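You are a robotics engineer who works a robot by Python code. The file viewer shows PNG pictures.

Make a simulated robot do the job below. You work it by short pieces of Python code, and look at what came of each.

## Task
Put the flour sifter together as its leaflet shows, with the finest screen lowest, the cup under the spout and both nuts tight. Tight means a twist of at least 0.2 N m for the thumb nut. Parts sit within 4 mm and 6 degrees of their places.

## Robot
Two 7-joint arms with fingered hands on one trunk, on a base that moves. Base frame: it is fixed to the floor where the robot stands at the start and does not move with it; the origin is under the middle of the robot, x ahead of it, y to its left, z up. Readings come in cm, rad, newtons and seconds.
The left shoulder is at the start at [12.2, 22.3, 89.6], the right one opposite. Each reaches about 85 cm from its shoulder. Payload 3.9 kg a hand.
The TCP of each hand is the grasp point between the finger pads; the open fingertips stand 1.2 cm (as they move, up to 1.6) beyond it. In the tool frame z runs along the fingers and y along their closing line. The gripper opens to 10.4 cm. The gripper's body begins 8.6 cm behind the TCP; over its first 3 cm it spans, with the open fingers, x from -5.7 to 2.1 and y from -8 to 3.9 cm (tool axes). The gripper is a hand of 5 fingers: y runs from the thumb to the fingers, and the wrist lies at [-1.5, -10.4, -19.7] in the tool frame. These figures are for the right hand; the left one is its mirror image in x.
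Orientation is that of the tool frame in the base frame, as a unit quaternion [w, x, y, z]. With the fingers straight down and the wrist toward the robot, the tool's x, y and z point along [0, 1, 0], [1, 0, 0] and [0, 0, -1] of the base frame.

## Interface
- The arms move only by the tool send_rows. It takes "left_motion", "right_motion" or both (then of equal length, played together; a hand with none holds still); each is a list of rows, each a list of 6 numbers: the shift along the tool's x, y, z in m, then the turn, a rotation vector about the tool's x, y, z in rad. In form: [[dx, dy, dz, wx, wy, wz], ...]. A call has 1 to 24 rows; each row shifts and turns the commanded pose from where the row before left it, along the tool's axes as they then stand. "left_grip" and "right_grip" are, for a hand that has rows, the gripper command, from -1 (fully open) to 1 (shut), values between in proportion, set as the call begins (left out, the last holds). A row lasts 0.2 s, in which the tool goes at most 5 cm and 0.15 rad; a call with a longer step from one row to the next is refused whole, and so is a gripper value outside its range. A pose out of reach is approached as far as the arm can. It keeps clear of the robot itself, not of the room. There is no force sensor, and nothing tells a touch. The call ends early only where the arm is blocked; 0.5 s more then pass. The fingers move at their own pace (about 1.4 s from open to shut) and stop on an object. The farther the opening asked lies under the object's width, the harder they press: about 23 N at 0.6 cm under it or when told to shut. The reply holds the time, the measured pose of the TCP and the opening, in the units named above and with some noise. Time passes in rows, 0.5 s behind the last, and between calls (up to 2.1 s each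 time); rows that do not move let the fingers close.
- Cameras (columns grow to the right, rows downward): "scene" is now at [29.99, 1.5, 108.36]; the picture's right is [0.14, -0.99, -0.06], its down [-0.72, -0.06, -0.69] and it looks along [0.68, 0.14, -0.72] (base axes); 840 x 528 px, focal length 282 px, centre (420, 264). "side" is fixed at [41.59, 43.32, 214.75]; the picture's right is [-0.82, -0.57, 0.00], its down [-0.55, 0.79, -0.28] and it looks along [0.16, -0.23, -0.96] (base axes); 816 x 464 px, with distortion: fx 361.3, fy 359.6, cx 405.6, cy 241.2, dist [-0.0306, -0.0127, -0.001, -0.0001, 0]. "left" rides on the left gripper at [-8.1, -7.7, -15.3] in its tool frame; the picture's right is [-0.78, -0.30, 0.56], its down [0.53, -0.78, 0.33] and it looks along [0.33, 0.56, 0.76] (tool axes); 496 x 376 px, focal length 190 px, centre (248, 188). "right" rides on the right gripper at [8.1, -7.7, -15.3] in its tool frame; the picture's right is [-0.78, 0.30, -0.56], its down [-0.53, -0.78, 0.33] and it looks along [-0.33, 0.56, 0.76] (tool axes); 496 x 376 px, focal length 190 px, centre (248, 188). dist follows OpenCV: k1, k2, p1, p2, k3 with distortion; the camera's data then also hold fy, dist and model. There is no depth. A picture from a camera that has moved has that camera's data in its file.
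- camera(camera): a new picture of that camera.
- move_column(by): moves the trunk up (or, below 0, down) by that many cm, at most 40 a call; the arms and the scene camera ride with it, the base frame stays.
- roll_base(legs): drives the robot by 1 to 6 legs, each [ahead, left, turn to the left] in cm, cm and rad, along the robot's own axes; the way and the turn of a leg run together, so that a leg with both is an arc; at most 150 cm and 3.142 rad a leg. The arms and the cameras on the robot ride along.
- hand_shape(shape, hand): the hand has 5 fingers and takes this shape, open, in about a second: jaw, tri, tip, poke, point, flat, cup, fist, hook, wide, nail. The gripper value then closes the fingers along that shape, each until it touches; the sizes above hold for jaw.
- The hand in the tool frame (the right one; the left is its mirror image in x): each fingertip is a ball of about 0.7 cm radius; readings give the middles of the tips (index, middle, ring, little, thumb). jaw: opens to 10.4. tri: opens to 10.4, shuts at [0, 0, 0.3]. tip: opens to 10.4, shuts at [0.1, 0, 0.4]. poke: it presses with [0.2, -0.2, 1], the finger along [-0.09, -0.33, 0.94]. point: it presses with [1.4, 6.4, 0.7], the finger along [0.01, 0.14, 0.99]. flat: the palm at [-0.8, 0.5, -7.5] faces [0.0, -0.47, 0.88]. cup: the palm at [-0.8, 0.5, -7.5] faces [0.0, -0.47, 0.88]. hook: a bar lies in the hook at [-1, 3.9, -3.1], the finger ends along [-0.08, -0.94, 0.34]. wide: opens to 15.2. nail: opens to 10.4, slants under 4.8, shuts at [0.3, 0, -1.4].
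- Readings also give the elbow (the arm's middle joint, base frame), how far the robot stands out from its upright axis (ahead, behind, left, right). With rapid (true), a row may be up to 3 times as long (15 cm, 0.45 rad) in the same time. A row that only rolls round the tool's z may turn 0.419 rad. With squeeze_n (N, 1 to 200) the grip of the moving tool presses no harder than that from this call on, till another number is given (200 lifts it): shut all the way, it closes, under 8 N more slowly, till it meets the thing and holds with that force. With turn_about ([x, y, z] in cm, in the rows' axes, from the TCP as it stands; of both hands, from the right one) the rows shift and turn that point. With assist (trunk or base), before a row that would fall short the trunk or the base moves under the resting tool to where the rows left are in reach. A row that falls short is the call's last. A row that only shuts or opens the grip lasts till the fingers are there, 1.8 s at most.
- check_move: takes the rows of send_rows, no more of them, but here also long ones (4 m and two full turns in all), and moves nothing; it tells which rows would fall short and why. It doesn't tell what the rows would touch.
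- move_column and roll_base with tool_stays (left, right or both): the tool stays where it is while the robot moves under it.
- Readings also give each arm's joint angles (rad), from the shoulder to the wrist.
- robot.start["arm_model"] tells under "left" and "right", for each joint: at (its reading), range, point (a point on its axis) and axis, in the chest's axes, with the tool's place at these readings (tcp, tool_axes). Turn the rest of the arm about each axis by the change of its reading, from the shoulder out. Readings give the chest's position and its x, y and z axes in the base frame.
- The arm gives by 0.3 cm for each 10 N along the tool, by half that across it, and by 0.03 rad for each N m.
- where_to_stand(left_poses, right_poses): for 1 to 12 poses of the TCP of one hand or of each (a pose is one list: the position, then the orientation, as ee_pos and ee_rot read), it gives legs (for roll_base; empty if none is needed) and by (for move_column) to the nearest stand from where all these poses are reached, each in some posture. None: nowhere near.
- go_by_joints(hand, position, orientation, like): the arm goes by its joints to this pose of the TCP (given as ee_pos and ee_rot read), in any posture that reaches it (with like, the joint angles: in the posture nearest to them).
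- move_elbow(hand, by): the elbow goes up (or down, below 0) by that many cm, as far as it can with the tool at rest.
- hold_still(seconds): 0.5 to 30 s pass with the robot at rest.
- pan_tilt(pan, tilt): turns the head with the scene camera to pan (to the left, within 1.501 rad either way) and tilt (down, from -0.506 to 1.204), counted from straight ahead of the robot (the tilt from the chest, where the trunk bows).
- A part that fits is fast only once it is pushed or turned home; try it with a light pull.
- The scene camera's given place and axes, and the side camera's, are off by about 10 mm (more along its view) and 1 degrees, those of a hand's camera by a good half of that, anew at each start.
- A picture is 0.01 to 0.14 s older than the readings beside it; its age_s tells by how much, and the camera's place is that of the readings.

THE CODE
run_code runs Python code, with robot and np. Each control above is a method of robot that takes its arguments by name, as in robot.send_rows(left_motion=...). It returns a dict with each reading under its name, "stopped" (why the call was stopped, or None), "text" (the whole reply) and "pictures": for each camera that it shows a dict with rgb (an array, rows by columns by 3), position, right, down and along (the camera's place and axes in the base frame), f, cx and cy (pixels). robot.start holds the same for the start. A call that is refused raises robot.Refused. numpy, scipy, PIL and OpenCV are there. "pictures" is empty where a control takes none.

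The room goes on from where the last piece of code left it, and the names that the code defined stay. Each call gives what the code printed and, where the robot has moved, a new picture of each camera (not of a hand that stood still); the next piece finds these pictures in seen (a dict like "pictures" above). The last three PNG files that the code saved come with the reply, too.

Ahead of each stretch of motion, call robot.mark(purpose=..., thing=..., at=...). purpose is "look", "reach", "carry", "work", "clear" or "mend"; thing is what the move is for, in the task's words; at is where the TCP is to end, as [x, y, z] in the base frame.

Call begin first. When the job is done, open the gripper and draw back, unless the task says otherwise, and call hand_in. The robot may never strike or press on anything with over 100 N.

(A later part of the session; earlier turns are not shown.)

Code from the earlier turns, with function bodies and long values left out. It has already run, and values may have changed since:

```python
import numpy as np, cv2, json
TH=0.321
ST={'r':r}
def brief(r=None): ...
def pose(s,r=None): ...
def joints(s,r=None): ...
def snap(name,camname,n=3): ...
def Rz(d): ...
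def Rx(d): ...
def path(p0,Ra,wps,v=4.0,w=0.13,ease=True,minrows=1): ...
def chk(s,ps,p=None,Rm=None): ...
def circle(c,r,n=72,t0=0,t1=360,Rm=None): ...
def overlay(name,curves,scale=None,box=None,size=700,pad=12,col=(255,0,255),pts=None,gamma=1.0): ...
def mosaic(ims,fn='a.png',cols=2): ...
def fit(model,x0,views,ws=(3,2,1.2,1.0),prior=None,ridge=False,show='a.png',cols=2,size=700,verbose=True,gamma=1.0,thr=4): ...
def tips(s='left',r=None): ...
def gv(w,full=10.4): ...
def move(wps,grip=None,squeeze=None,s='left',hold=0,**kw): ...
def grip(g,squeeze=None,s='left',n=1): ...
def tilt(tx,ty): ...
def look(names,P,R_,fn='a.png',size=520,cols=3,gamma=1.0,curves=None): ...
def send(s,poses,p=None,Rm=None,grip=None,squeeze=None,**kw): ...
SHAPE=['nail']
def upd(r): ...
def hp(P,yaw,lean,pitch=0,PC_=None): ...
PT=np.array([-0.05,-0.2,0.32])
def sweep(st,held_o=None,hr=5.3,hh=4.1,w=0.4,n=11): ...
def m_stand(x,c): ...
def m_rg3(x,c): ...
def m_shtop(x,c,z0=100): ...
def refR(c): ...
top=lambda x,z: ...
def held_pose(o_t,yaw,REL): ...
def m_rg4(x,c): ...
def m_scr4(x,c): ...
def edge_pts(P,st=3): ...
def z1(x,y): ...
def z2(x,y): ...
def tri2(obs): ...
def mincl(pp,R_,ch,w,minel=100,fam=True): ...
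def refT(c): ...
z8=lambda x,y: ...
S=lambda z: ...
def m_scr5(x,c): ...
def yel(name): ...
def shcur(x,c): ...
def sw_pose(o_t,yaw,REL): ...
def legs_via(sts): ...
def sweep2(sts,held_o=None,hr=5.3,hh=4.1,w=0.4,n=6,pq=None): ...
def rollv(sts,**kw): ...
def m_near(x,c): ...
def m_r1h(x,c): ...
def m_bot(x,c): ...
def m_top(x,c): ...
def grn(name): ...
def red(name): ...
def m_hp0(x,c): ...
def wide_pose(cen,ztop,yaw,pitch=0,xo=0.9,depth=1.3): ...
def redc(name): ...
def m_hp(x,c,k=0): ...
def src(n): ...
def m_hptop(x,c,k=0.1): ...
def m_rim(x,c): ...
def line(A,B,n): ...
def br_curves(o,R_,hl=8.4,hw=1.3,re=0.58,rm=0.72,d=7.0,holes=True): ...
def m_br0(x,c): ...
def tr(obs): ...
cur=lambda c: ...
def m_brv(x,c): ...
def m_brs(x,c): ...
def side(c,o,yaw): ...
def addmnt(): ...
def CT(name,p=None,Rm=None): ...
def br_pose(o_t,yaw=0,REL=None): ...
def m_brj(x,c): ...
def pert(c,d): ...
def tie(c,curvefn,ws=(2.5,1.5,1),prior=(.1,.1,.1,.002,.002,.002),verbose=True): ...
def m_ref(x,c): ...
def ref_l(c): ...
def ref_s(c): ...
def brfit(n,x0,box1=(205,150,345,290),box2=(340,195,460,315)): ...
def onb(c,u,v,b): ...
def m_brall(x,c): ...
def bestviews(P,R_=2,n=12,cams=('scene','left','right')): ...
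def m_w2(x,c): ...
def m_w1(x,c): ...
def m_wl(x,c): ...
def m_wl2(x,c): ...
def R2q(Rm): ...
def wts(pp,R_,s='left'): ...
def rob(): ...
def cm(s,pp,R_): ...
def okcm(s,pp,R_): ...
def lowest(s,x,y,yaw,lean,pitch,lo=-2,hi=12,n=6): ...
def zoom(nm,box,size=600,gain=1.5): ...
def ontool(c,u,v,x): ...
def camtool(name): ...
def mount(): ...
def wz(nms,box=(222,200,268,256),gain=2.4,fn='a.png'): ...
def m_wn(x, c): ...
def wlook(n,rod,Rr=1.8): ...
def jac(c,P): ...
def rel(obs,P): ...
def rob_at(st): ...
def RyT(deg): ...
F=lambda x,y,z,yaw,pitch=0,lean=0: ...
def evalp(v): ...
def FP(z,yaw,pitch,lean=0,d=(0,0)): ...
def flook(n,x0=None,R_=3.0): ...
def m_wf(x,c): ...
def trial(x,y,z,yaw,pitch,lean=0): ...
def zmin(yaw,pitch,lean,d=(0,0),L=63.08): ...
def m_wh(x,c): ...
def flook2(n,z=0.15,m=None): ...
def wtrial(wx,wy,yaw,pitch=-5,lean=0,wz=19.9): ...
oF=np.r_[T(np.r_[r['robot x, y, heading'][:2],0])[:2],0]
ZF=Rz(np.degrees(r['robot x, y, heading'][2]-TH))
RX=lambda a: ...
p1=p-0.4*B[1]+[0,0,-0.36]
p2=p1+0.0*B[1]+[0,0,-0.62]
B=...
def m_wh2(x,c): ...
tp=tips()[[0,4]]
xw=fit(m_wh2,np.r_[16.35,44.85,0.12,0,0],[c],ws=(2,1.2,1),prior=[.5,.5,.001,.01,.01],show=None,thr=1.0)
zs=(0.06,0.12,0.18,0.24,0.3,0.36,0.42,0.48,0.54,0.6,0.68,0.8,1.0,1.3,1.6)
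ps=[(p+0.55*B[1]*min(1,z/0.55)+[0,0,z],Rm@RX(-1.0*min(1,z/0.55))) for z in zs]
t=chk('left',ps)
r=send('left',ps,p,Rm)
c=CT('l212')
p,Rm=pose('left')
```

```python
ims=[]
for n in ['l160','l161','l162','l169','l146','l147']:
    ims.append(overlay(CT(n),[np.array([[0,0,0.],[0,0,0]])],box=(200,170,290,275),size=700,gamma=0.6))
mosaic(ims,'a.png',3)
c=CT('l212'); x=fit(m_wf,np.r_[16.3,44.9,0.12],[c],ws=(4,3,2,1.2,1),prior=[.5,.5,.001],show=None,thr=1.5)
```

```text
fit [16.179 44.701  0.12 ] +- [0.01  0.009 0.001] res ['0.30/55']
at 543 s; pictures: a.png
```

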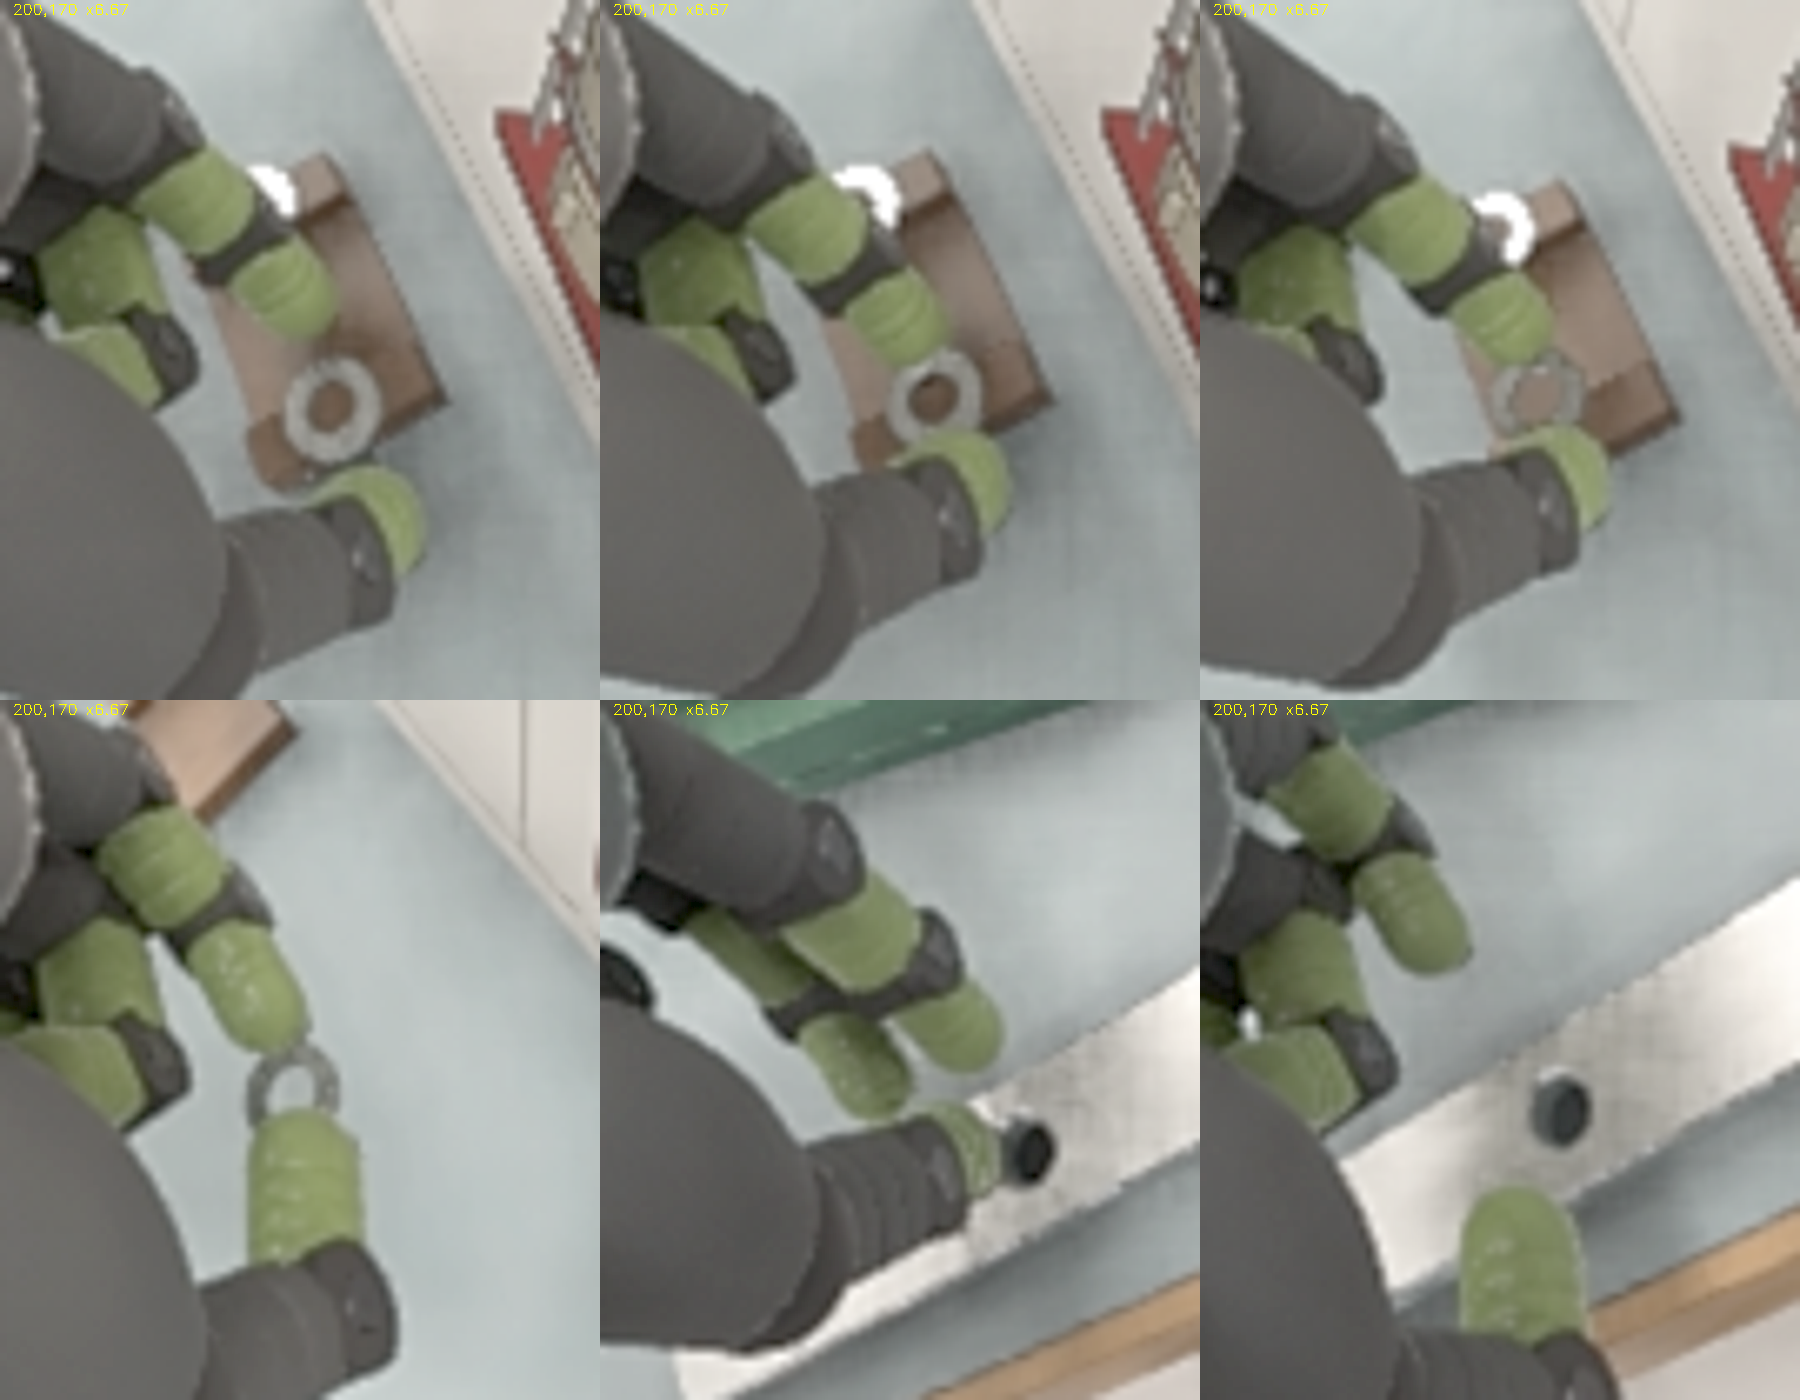

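```python
FW=np.array([16.2,44.72,0.16]); print((ZF.T@(FW-oF)).round(2)); print(PT)
def TP(z,yaw,pitch=0,lean=0,d=(0,0)): return hp([FW[0]+d[0],FW[1]+d[1],z],yaw+np.degrees(ST['r']['robot x, y, heading'][2]-TH),lean,pitch,np.array([-0.05,0,0.35]))
for yaw in (85,95,105,115):
    for pitch in (0,3):
        out=[]
        for z in (3.0,0.85,0.4):
            t=cm('left',*TP(z,yaw,pitch)).split('\n')[0]; out.append('ok' if 'in reach' in t[:30] else t[t.find('(')+8:t.find('rad')][-60:])
        print(yaw,pitch,out)
print(SHAPE); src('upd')
```

```text
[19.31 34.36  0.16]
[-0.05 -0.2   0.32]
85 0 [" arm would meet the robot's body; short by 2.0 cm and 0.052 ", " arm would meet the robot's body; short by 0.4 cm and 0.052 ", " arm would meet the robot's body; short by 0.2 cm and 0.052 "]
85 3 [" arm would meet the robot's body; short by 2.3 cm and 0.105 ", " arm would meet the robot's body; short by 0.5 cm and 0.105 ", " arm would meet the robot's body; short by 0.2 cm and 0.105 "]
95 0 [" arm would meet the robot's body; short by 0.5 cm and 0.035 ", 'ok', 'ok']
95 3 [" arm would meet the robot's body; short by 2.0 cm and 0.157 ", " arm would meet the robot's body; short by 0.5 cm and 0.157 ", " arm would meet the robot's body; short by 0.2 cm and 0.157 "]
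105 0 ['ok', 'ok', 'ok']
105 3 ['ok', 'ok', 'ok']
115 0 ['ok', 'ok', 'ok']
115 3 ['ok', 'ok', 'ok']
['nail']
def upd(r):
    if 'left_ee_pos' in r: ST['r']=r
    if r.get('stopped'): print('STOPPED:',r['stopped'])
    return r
at 543 s; pictures: scene, side
```

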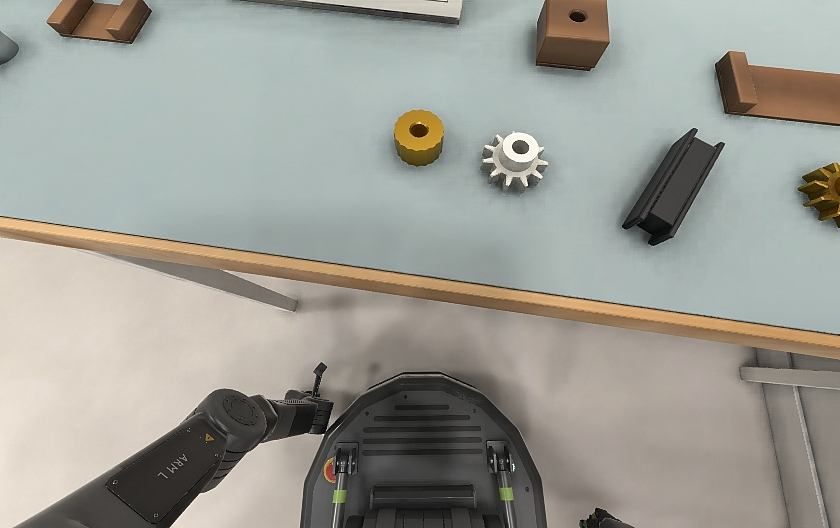

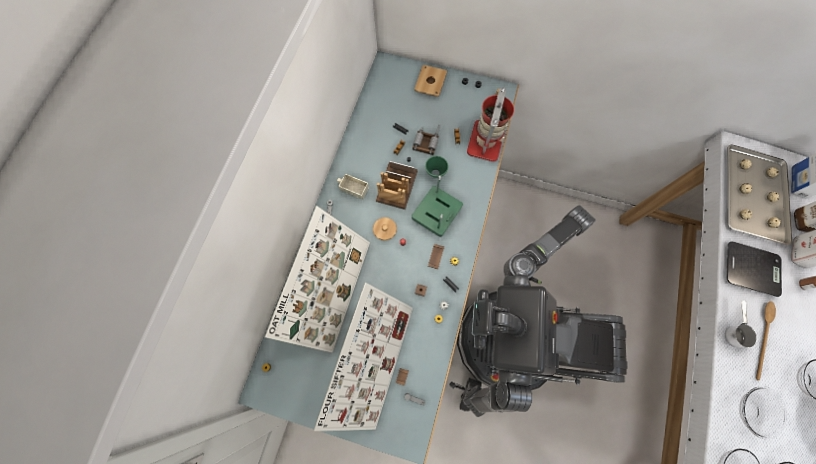

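```python
pp,R_=TP(2.7,108,0)
ps=path(*pose('left'),[(pp,R_)],v=1.0)
t=chk('left',ps); print(t)
if 'short' not in t:
    r=send('left',ps)
    r=upd(robot.hand_shape(shape='tip',hand='left')); SHAPE[0]='tip'
    print(r['left_fingertips'])
    pp,R_=TP(1.7,108,0)
    r=move([(pp,R_)],grip=gv(2.0),v=0.2,hold=1); brief(); print(r['left_fingertips'])
    xw,B=flook2(213,z=0.12)
```

```text
every row is in reach
[[0.02, 5.57, 0.23], [0.85, -0.42, -4.74], [2.48, -0.74, -5.6], [3.66, -0.85, -6.39], [-0.07, -5.74, 0.23]]
t 547.2 robot a,b [2.454 7.794] h 0.477 trunk [-0.1, 39.1] out [35.5, 46.7, 38.9, 53.2] head [-0.002, 0.749]
  left T [16.132 44.872  1.99 ] w 2.15 tip q [0.796, 0.283, -2.15, 0.621, -2.393, 0.862, 0.185] elbowT [20.075 40.473 51.47 ]
  right T [  3.153 -21.956  34.48 ] w 10.37 jaw q [-1.026, 0.782, -0.103, 2.251, -0.003, -0.824, 1.056] elbowT [  1.411 -38.354  80.53 ]
[[-0.04, 1.55, 0.4], [0.85, -0.42, -4.74], [2.48, -0.74, -5.6], [3.66, -0.85, -6.39], [0.02, -1.89, 0.35]]
fit [16.285 44.735  0.12   0.     0.   ] +- [0.012 0.014 0.001 0.01  0.01 ] res ['0.30/46']
tips z [1.59 1.64] index-washer [-0.03  1.74  1.47] thumb-washer [-0.09 -1.7   1.52] pitch -0.1
at 547 s; pictures: scene, left, side, a.png
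```

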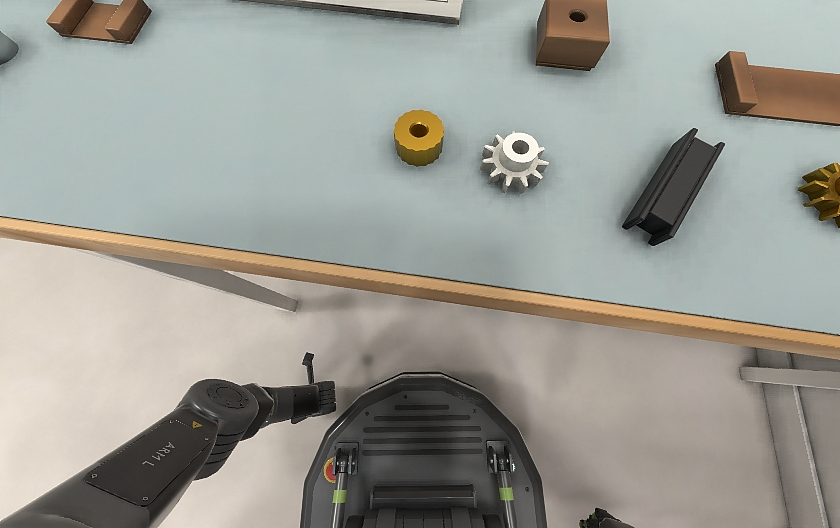

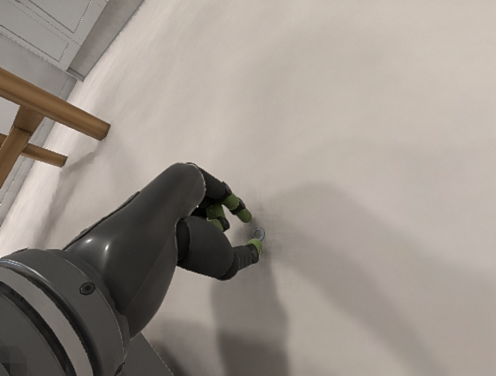

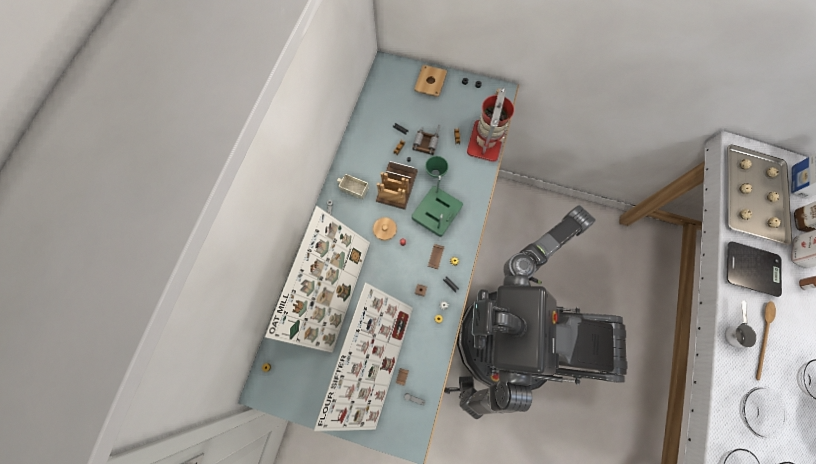

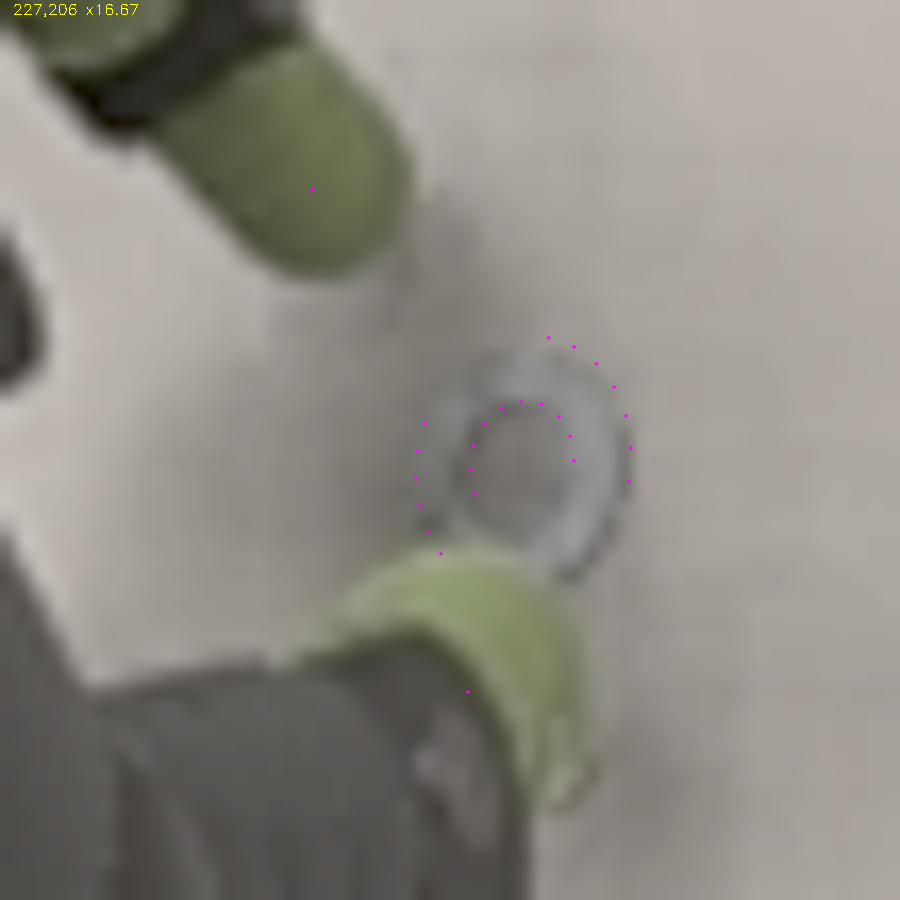

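```python
p,Rm=pose('left')
d=0.05*B[0]
ps=[(p+d+[0,0,-0.5],Rm),(p+d+[0,0,-0.85],Rm),(p+d+[0,0,-1.1],Rm),(p+d+[0,0,-1.1],Rm)]
t=chk('left',ps); print(t)
if 'short' not in t:
    r=send('left',ps,p,Rm); print(r['stopped'],r['left_fingertips'],tips()[[0,4]].round(2),joints('left').round(2),r['chest axes'][1],pose('left')[0].round(2),ps[-1][0].round(2))
    FW=np.r_[xw[:2],0.16]; xw,B=flook2(214,z=0.12)
    if not r['stopped']:
        r=grip(1,squeeze=3,n=2); brief(); print(tips()[[0,4]].round(2))
        snap('l215','left',6)
        mosaic([overlay(CT(n),[np.array([[0,0,0.],[0,0,0]])],box=(236,212,276,256),size=800,gamma=0.6) for n in ('l214','l215')],'a.png',2)
```

```text
every row is in reach
None [[0.04, 1.62, 0.31], [0.85, -0.42, -4.74], [2.48, -0.74, -5.6], [3.65, -0.85, -6.33], [0.02, -1.77, 0.28]] [[15.41 46.44  0.8 ]
 [16.98 43.44  0.81]] [ 0.76  0.23 -2.13  0.49 -2.36  0.82  0.12] [-0.4577, 0.8891, 0.0018] [16.19 45.02  1.1 ] [16.18 44.9   0.89]
fit [16.436 44.709  0.12   0.     0.   ] +- [0.01  0.014 0.001 0.01  0.01 ] res ['0.19/46']
tips z [0.8  0.81] index-washer [-0.12  2.01  0.68] thumb-washer [-0.1  -1.38  0.69] pitch 0.2
width 2.36 [[-0.04, 1.62, 0.24], [0.78, -0.27, -5.22], [2.45, -0.64, -6.05], [3.72, -0.72, -6.62], [-0.02, -1.76, 0.2]]
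t 549.2 robot a,b [2.454 7.794] h 0.477 trunk [-0.1, 39.1] out [35.4, 46.7, 39.1, 53.3] head [-0.002, 0.749]
  left T [16.182 45.024  1.08 ] w 2.36 tip q [0.756, 0.229, -2.135, 0.487, -2.361, 0.819, 0.126] elbowT [19.28  39.062 51.33 ]
  right T [  3.135 -21.982  34.45 ] w 10.37 jaw q [-1.026, 0.78, -0.103, 2.251, -0.003, -0.824, 1.056] elbowT [  1.426 -38.307  80.6  ]
[[15.48 46.49  0.85]
 [17.   43.47  0.87]]
at 549 s; pictures: scene, left, side, a.png
```

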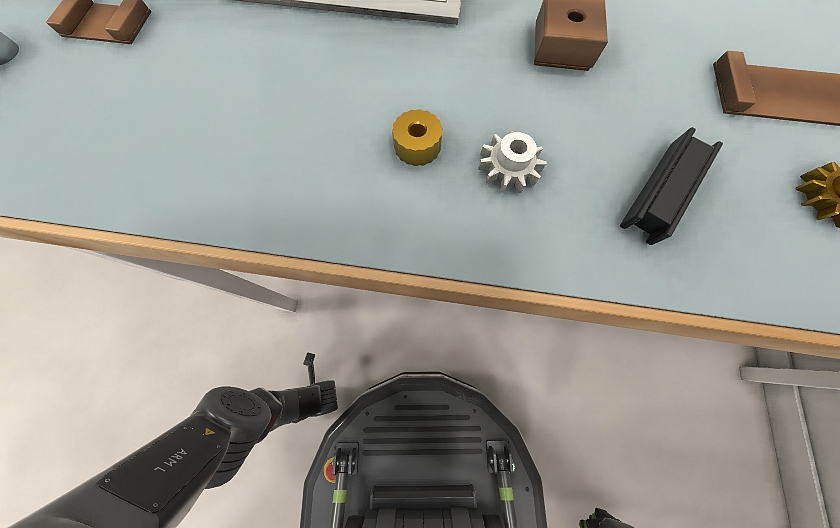

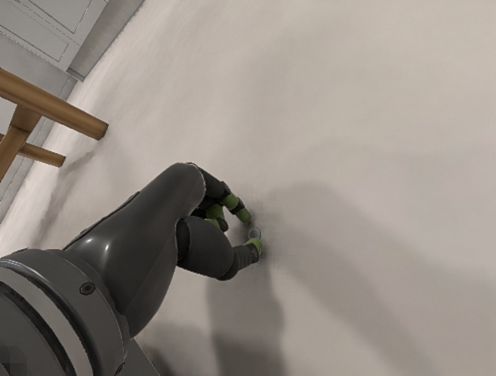

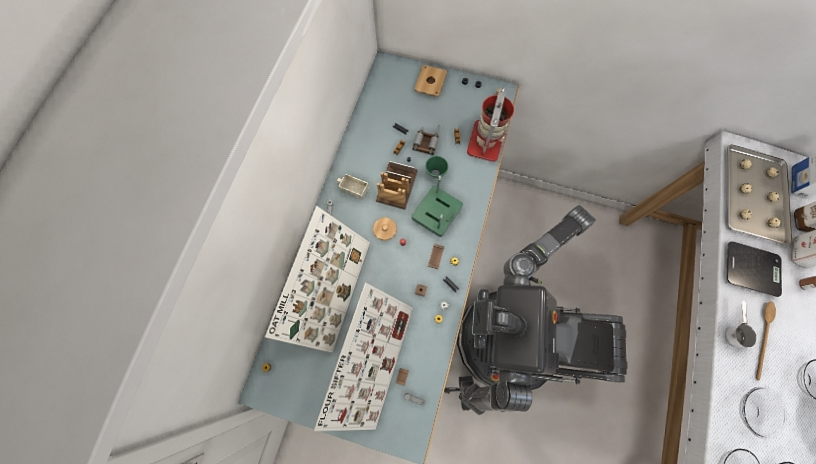

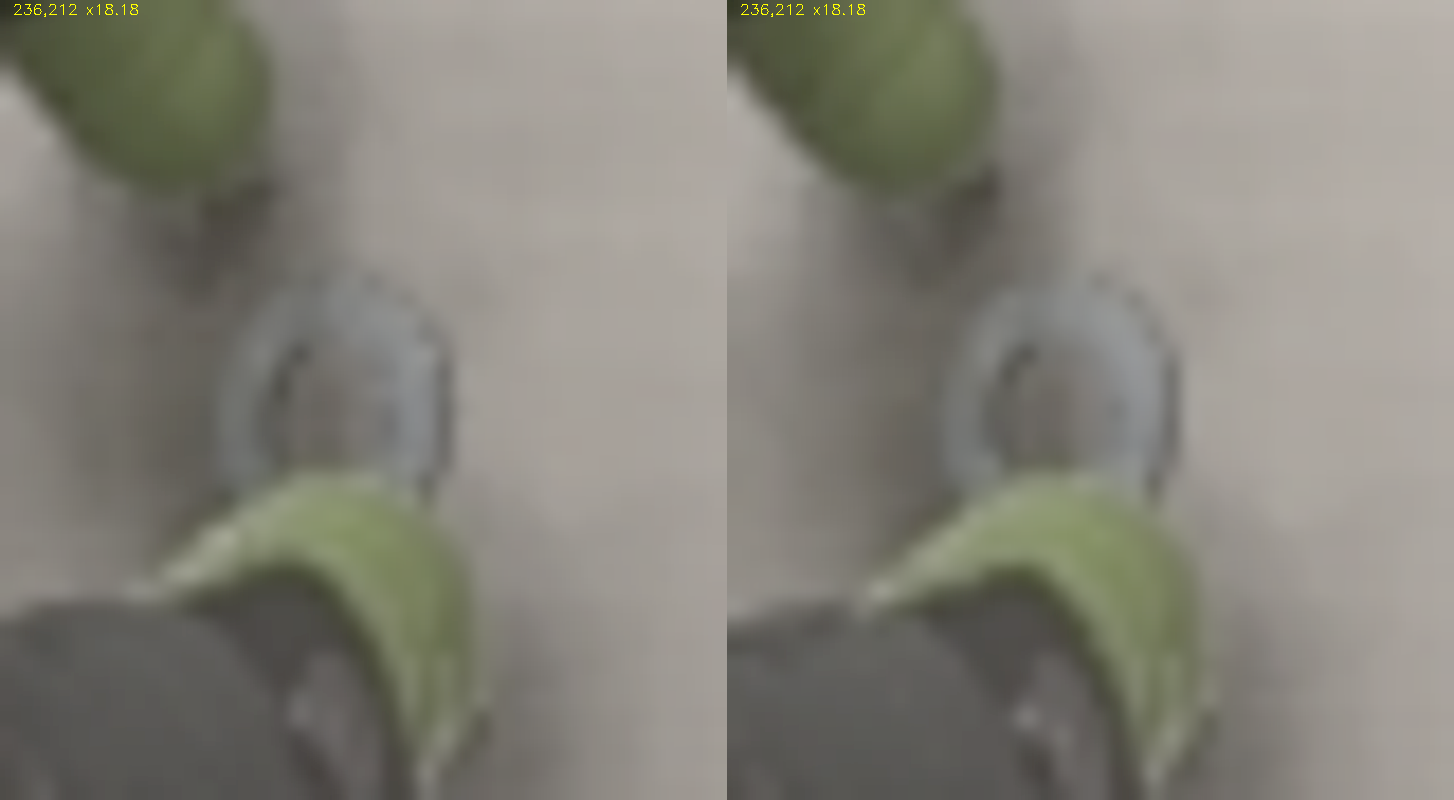

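```python
p,Rm=pose('left')
r=send('left',[(p+[0,0,0.1],Rm)],p,Rm)
r=grip(1,squeeze=6,n=2); brief(); print(tips()[[0,4]].round(2),r['chest axes'][1])
FW=np.r_[xw[:2]+0.2*B[1][:2],0.16]; xw,B=flook2(216,z=0.12,m=m_wh2)
mosaic([overlay(CT(n),[np.array([[0,0,0.],[0,0,0]])],box=(236,212,276,256),size=800,gamma=0.6) for n in ('l215','l216')],'b.png',2)
```

```text
width 1.6 [[-0.17, 0.76, 0.26], [0.81, -0.29, -5.79], [2.49, -0.5, -6.44], [3.66, -0.45, -6.94], [-0.06, -1.22, 0.18]]
t 550.7 robot a,b [2.461 7.781] h 0.477 trunk [-0.1, 39.1] out [35.4, 46.7, 38.6, 53.3] head [-0.002, 0.749]
  left T [16.331 44.648  1.03 ] w 1.6 tip q [0.759, 0.229, -2.136, 0.496, -2.368, 0.815, 0.133] elbowT [19.479 38.806 51.   ]
  right T [  3.131 -21.991  34.46 ] w 10.37 jaw q [-1.026, 0.782, -0.103, 2.251, -0.003, -0.824, 1.056] elbowT [  1.148 -38.256  80.53 ]
[[16.14 45.4   0.77]
 [16.94 43.59  0.86]] [-0.4574, 0.8892, 0.0014]
fit [16.572 44.824  0.12  -0.    -0.   ] +- [0.016 0.013 0.001 0.01  0.01 ] res ['0.32/35']
tips z [0.77 0.86] index-washer [-0.12  0.71  0.65] thumb-washer [-0.23 -1.27  0.74] pitch -0.3
at 551 s; pictures: scene, left, side, a.png, b.png
```

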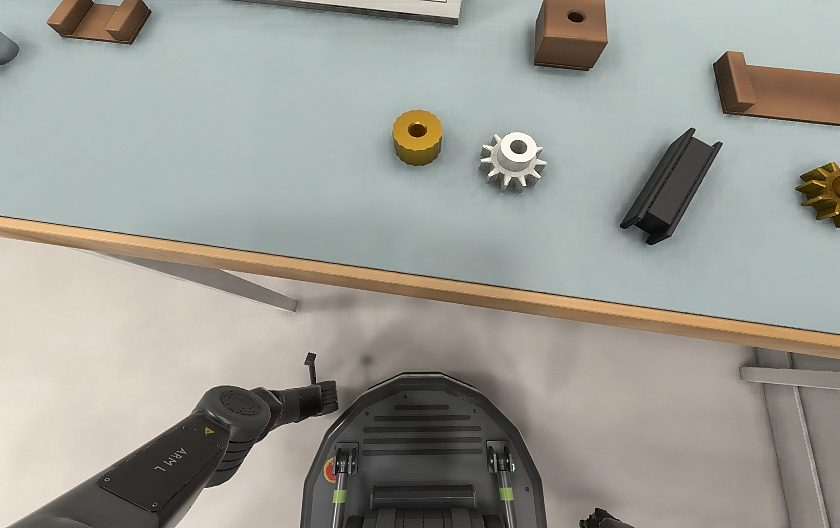

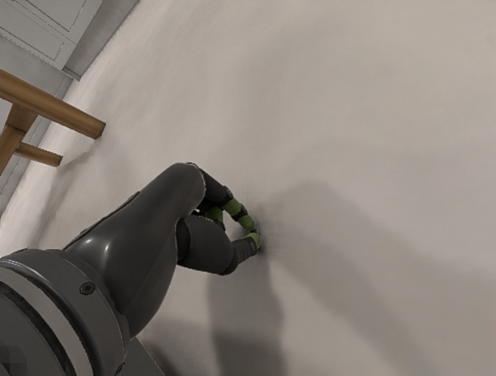

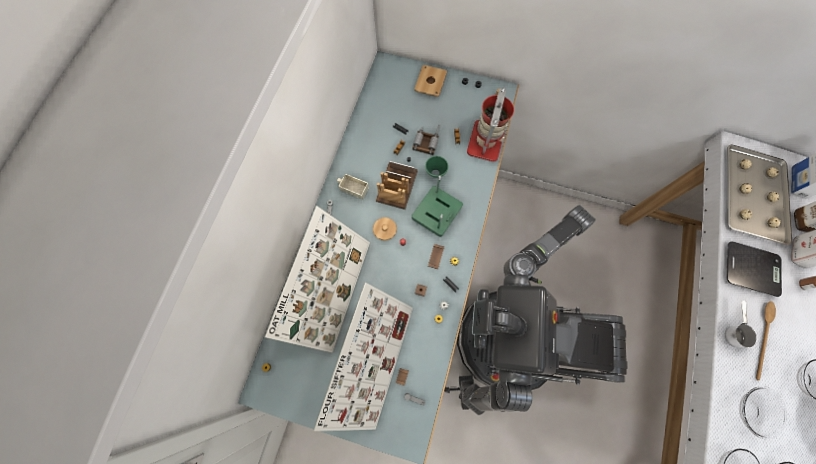

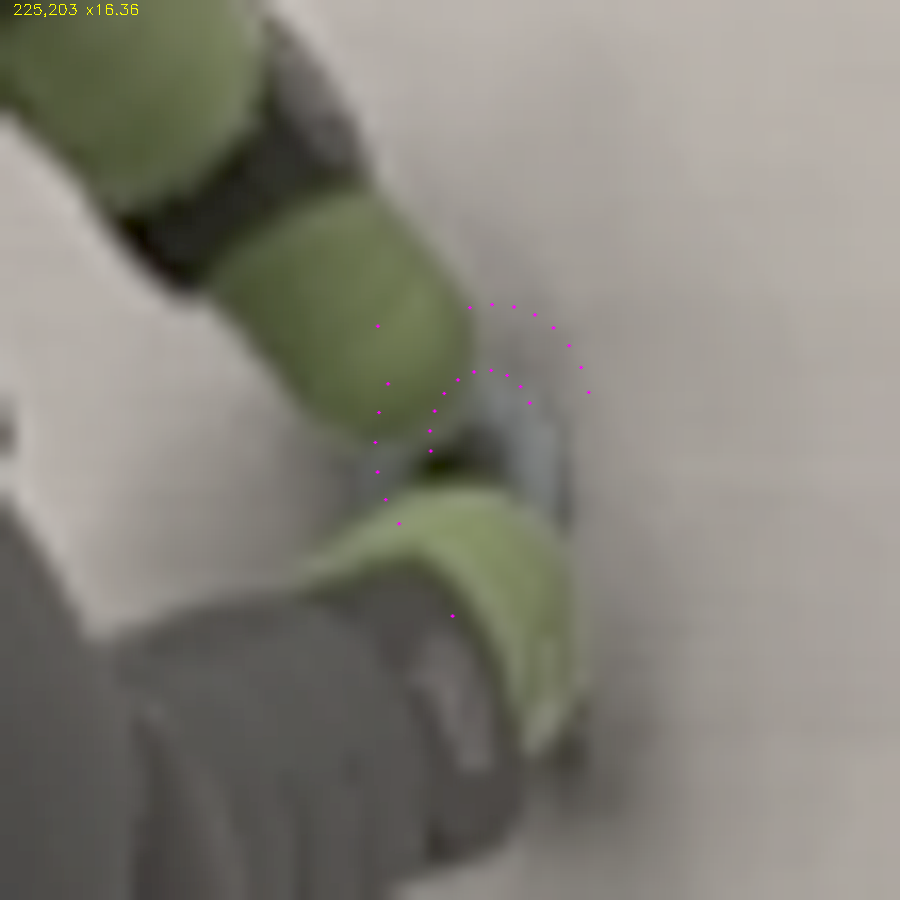

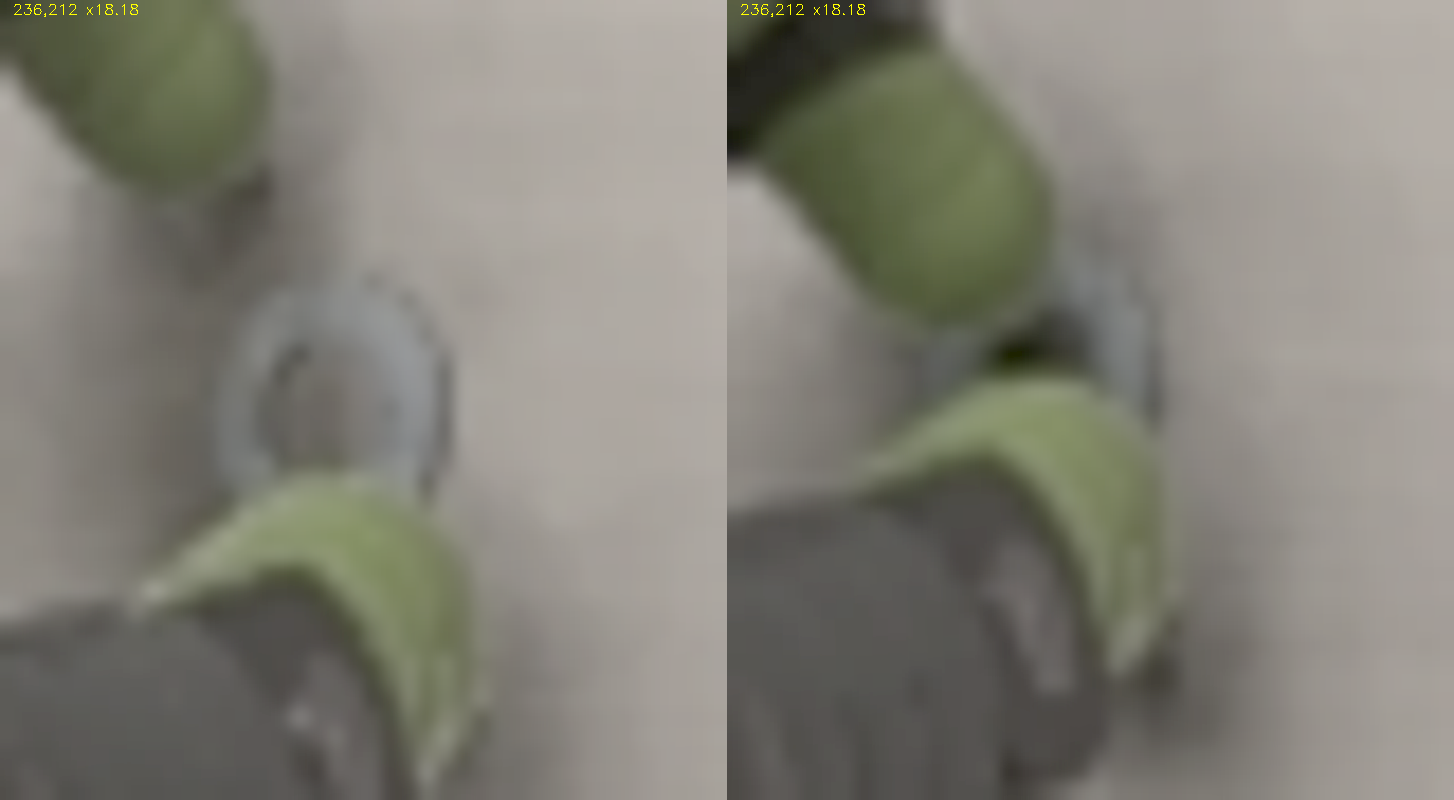

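```python
p,Rm=pose('left')
ps=[(p+[0,0,z],Rm) for z in (0.1,0.2,0.35,0.55,0.8,1.1)]
r=send('left',ps,p,Rm); brief(); print(r['left_fingertips'],tips()[[0,4]].round(2))
snap('l217','left',6); c=CT('l217'); p,Rm=pose('left')
look([c],p+Rm@np.array([0,-0.2,0.9]),2.2,size=900,cols=1,gamma=0.6)
```

```text
t 552.9 robot a,b [2.454 7.794] h 0.477 trunk [-0.1, 39.1] out [35.5, 46.7, 38.8, 53.2] head [-0.002, 0.749]
  left T [16.35  44.894  2.08 ] w 0.01 tip q [0.796, 0.281, -2.154, 0.625, -2.4, 0.871, 0.192] elbowT [20.126 40.499 51.39 ]
  right T [  3.163 -21.96   34.49 ] w 10.37 jaw q [-1.028, 0.782, -0.103, 2.251, -0.003, -0.824, 1.056] elbowT [  1.192 -37.807  80.48 ]
[[-0.07, 0.53, 0.46], [1.0, -0.43, -4.76], [2.5, -0.67, -5.6], [3.61, -0.81, -6.16], [-0.04, -0.7, 0.32]] [[16.17 45.4   1.62]
 [16.7  44.29  1.76]]
at 553 s; pictures: scene, left, side, a.png
```

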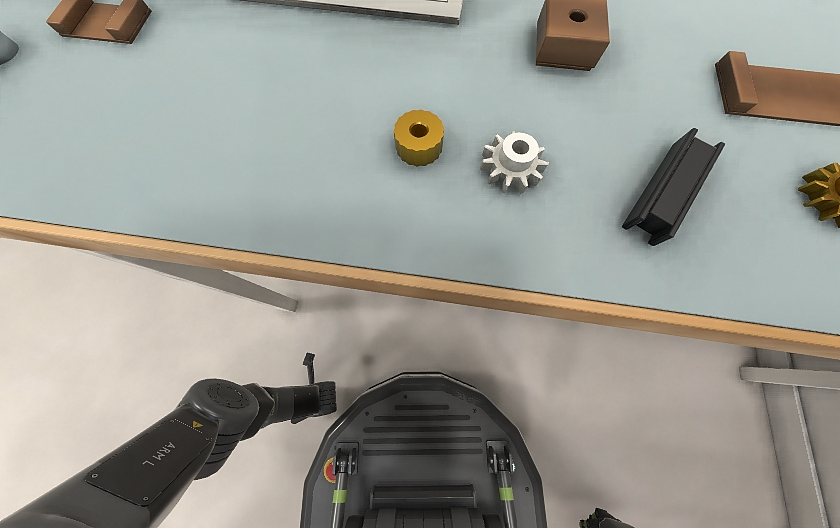

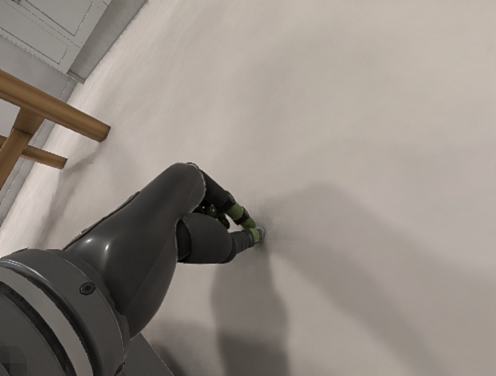

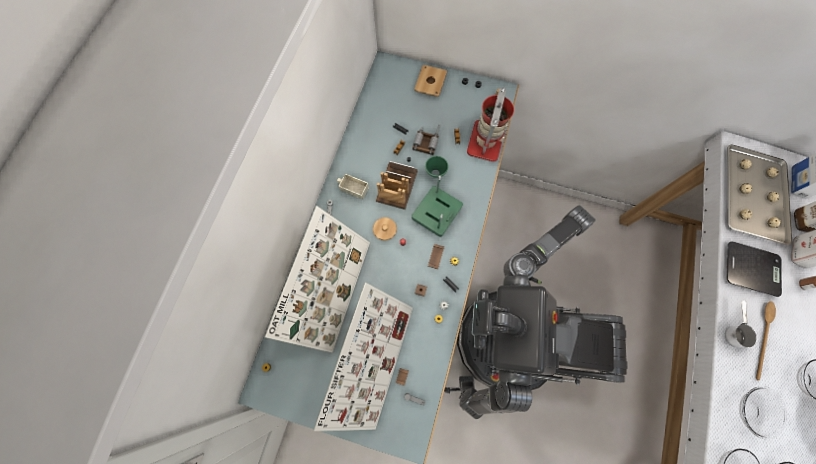

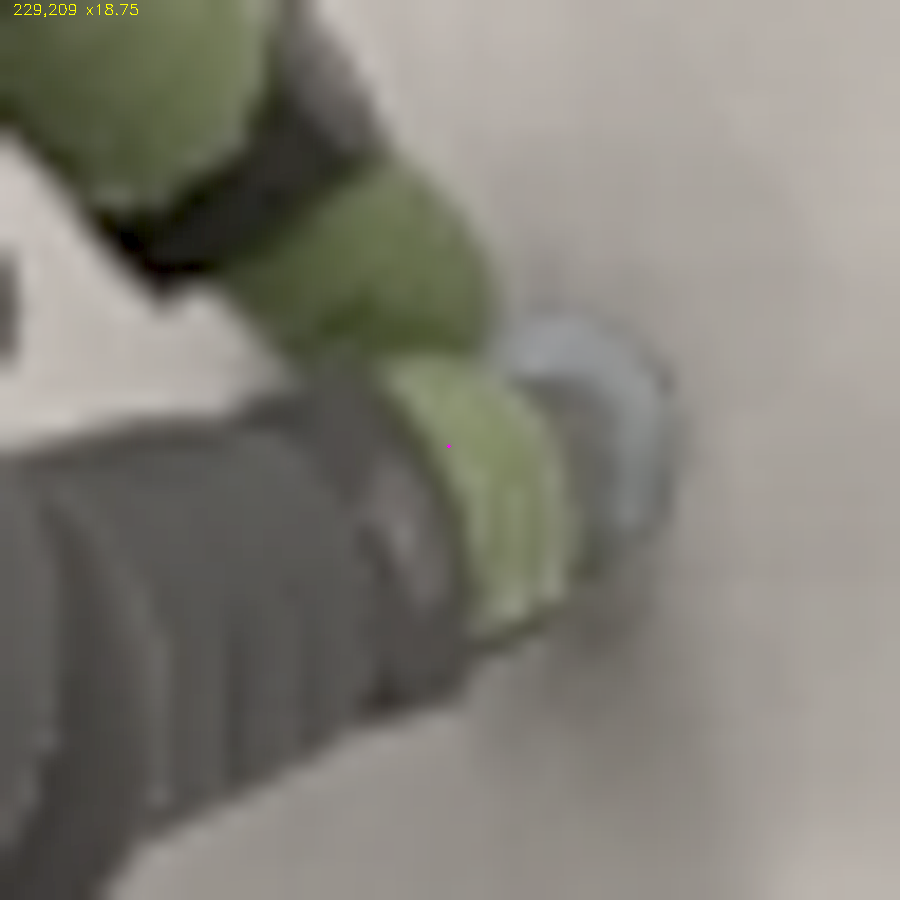

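```python
c=CT('l217'); x=fit(m_wf,np.r_[16.4,44.7,0.12],[c],ws=(4,3,2,1.2,1),prior=[.5,.5,.001],show=None,thr=1.5)
FW=np.r_[x[:2],0.16]; print('robot frame',(ZF.T@(FW-oF)).round(2))
r=upd(robot.hand_shape(shape='nail',hand='left')); SHAPE[0]='nail'
yy=Rz(92)@ZF@np.array([1.,0,0])
pp,R_=FP(1.5,92,-5.3,-1,d=(-0.7*yy)[:2])
p,Rm=pose('left')
ps=[(p,Rm)]*3+path(p,Rm,[(pp,R_)],v=0.6,w=0.07); ps+=[ps[-1]]*1
t=chk('left',ps); print(t)
if 'short' not in t:
    r=send('left',ps,grip=gv(2.55)); brief(); print(r['left_fingertips'])
    xw,B=flook2(218,z=0.12)
```

```text
fit [16.117 44.71   0.12 ] +- [0.011 0.011 0.001] res ['0.35/55']
robot frame [19.23 34.36  0.16]
every row is in reach
t 557.6 robot a,b [2.454 7.794] h 0.477 trunk [-0.1, 39.1] out [35.5, 46.7, 40.2, 53.2] head [-0.002, 0.749]
  left T [15.785 43.86   0.02 ] w 2.62 nail q [0.735, 0.237, -2.257, 0.513, -2.571, 0.717, 0.168] elbowT [18.198 39.264 50.8  ]
  right T [  3.153 -21.956  34.48 ] w 10.37 jaw q [-1.026, 0.782, -0.103, 2.251, -0.003, -0.824, 1.056] elbowT [  1.477 -38.281  80.55 ]
[[-0.18, 2.01, -1.38], [0.9, -0.34, -4.66], [2.51, -0.61, -5.5], [3.58, -0.95, -6.09], [-0.28, -2.2, -1.48]]
fit [16.446 44.799  0.12   0.     0.   ] +- [0.009 0.012 0.001 0.01  0.01 ] res ['0.26/46']
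tips z [1.2 1.7] index-washer [-0.63  1.34  1.08] thumb-washer [-0.53 -2.84  1.58] pitch -5.4
at 558 s; pictures: scene, left, side, a.png
```

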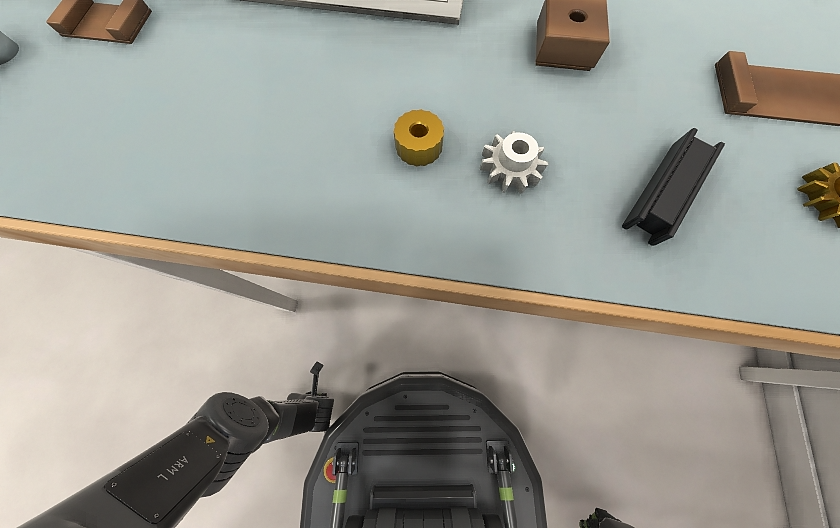

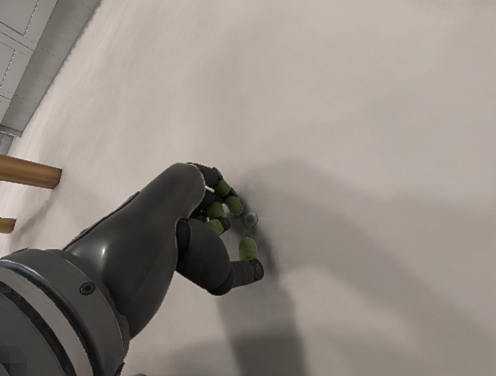

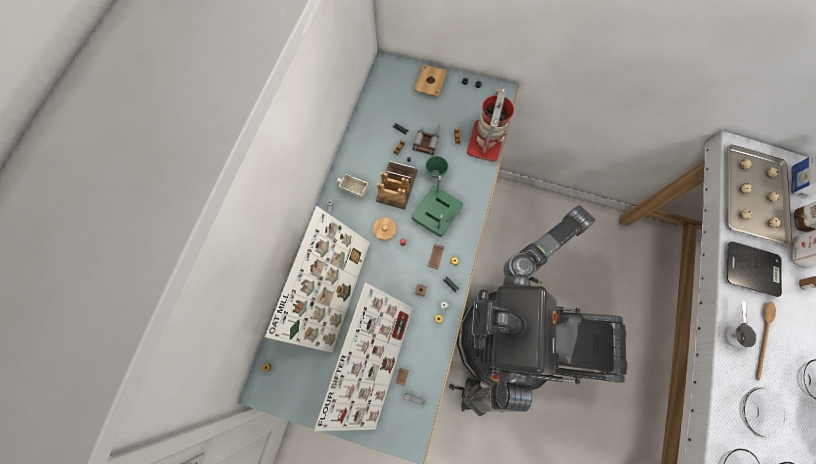

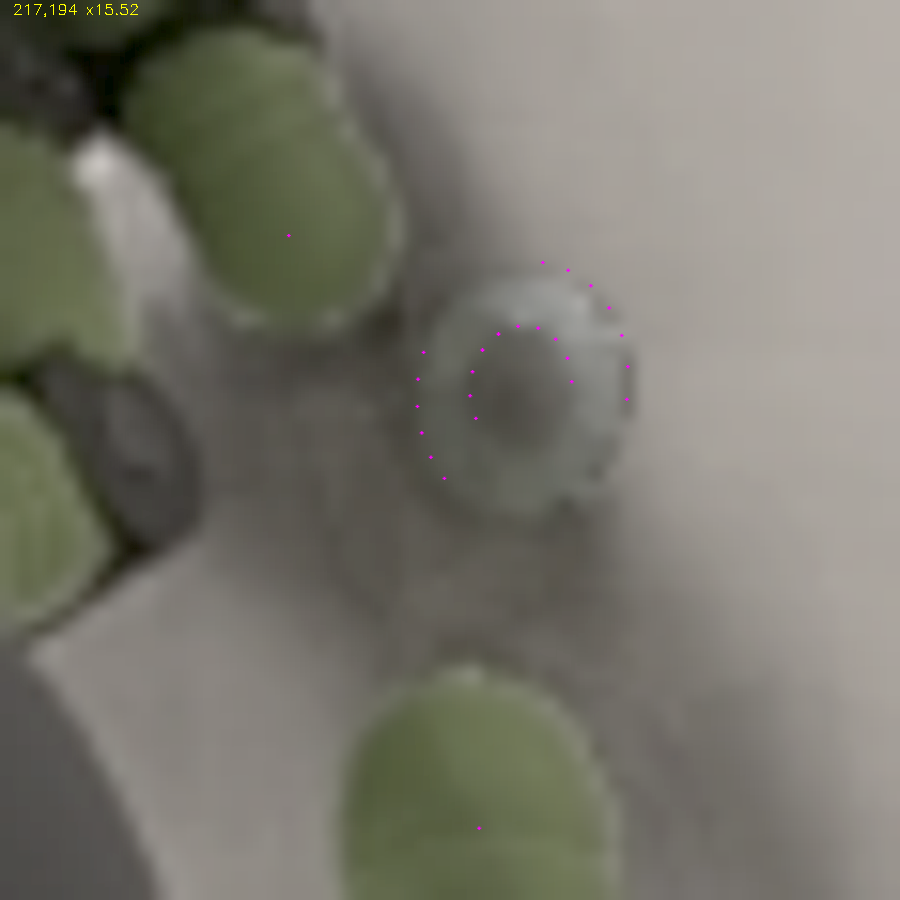

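```python
p,Rm=pose('left')
p0=p+0.55*B[0]+0.08*B[1]
p1=p0+[0,0,-0.45]
p2=p1-0.3*B[1]+[0,0,-0.62]
ps=[(p0,Rm),(p0+[0,0,-0.2],Rm),(p1,Rm),(p1+[0,0,-0.35],Rm),(p2,Rm),(p2,Rm)]
t=chk('left',ps); print(t)
if 'short' not in t:
    r=send('left',ps,p,Rm); print(r['stopped'],r['left_fingertips'],tips()[[0,4]].round(2),joints('left').round(2),r['chest axes'][1],pose('left')[0].round(2),p2.round(2))
    FW=np.r_[xw[:2],0.16]; xw,B=flook2(219,z=0.12)
    if not r['stopped']:
        r=grip(1,squeeze=2,n=3); brief()
        FW=np.r_[xw[:2]+0.15*B[1][:2],0.16]; xw,B=flook2(220,z=0.12,m=m_wh2)
        mosaic([overlay(CT(n),[np.array([[0,0,0.],[0,0,0]])],box=(225,203,263,241),size=800,gamma=0.6) for n in ('l219','l220')],'b.png',2)
```

```text
every row is in reach
None [[-0.29, 1.8, -1.56], [0.9, -0.34, -4.66], [2.51, -0.61, -5.5], [3.58, -0.95, -6.09], [-0.28, -2.2, -1.48]] [[15.97 46.22  0.61]
 [16.77 42.31  0.83]] [ 0.64  0.12 -2.2   0.2  -2.46  0.61 -0.  ] [-0.4578, 0.8891, 0.0019] [16.05 44.29 -0.81] [16.37 43.75 -1.05]
fit [16.239 44.74   0.12   0.     0.   ] +- [0.009 0.011 0.001 0.01  0.01 ] res ['0.24/46']
tips z [0.61 0.83] index-washer [0.04 1.51 0.49] thumb-washer [ 0.02 -2.49  0.71] pitch -4.3
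width 2.27 [[-0.37, 1.89, -1.76], [0.93, -0.46, -5.14], [2.46, -0.68, -5.88], [3.58, -0.8, -6.54], [-0.28, -1.28, -1.58]]
t 561.6 robot a,b [2.461 7.781] h 0.477 trunk [-0.1, 39.1] out [35.4, 46.7, 40.5, 53.3] head [-0.002, 0.749]
  left T [16.056 44.265 -0.84 ] w 2.27 nail q [0.642, 0.12, -2.203, 0.199, -2.463, 0.607, -0.003] elbowT [16.209 34.867 50.07 ]
  right T [  3.144 -21.985  34.46 ] w 10.37 jaw q [-1.028, 0.782, -0.103, 2.251, -0.003, -0.824, 1.056] elbowT [  1.047 -38.086  80.33 ]
fit [16.259 44.744  0.12   0.     0.   ] +- [0.009 0.009 0.001 0.01  0.01 ] res ['0.20/48']
tips z [0.76 0.83] index-washer [0.09 1.59 0.64] thumb-washer [ 0.   -1.58  0.71] pitch -4.5
at 563 s; pictures: scene, left, side, a.png, b.png
```

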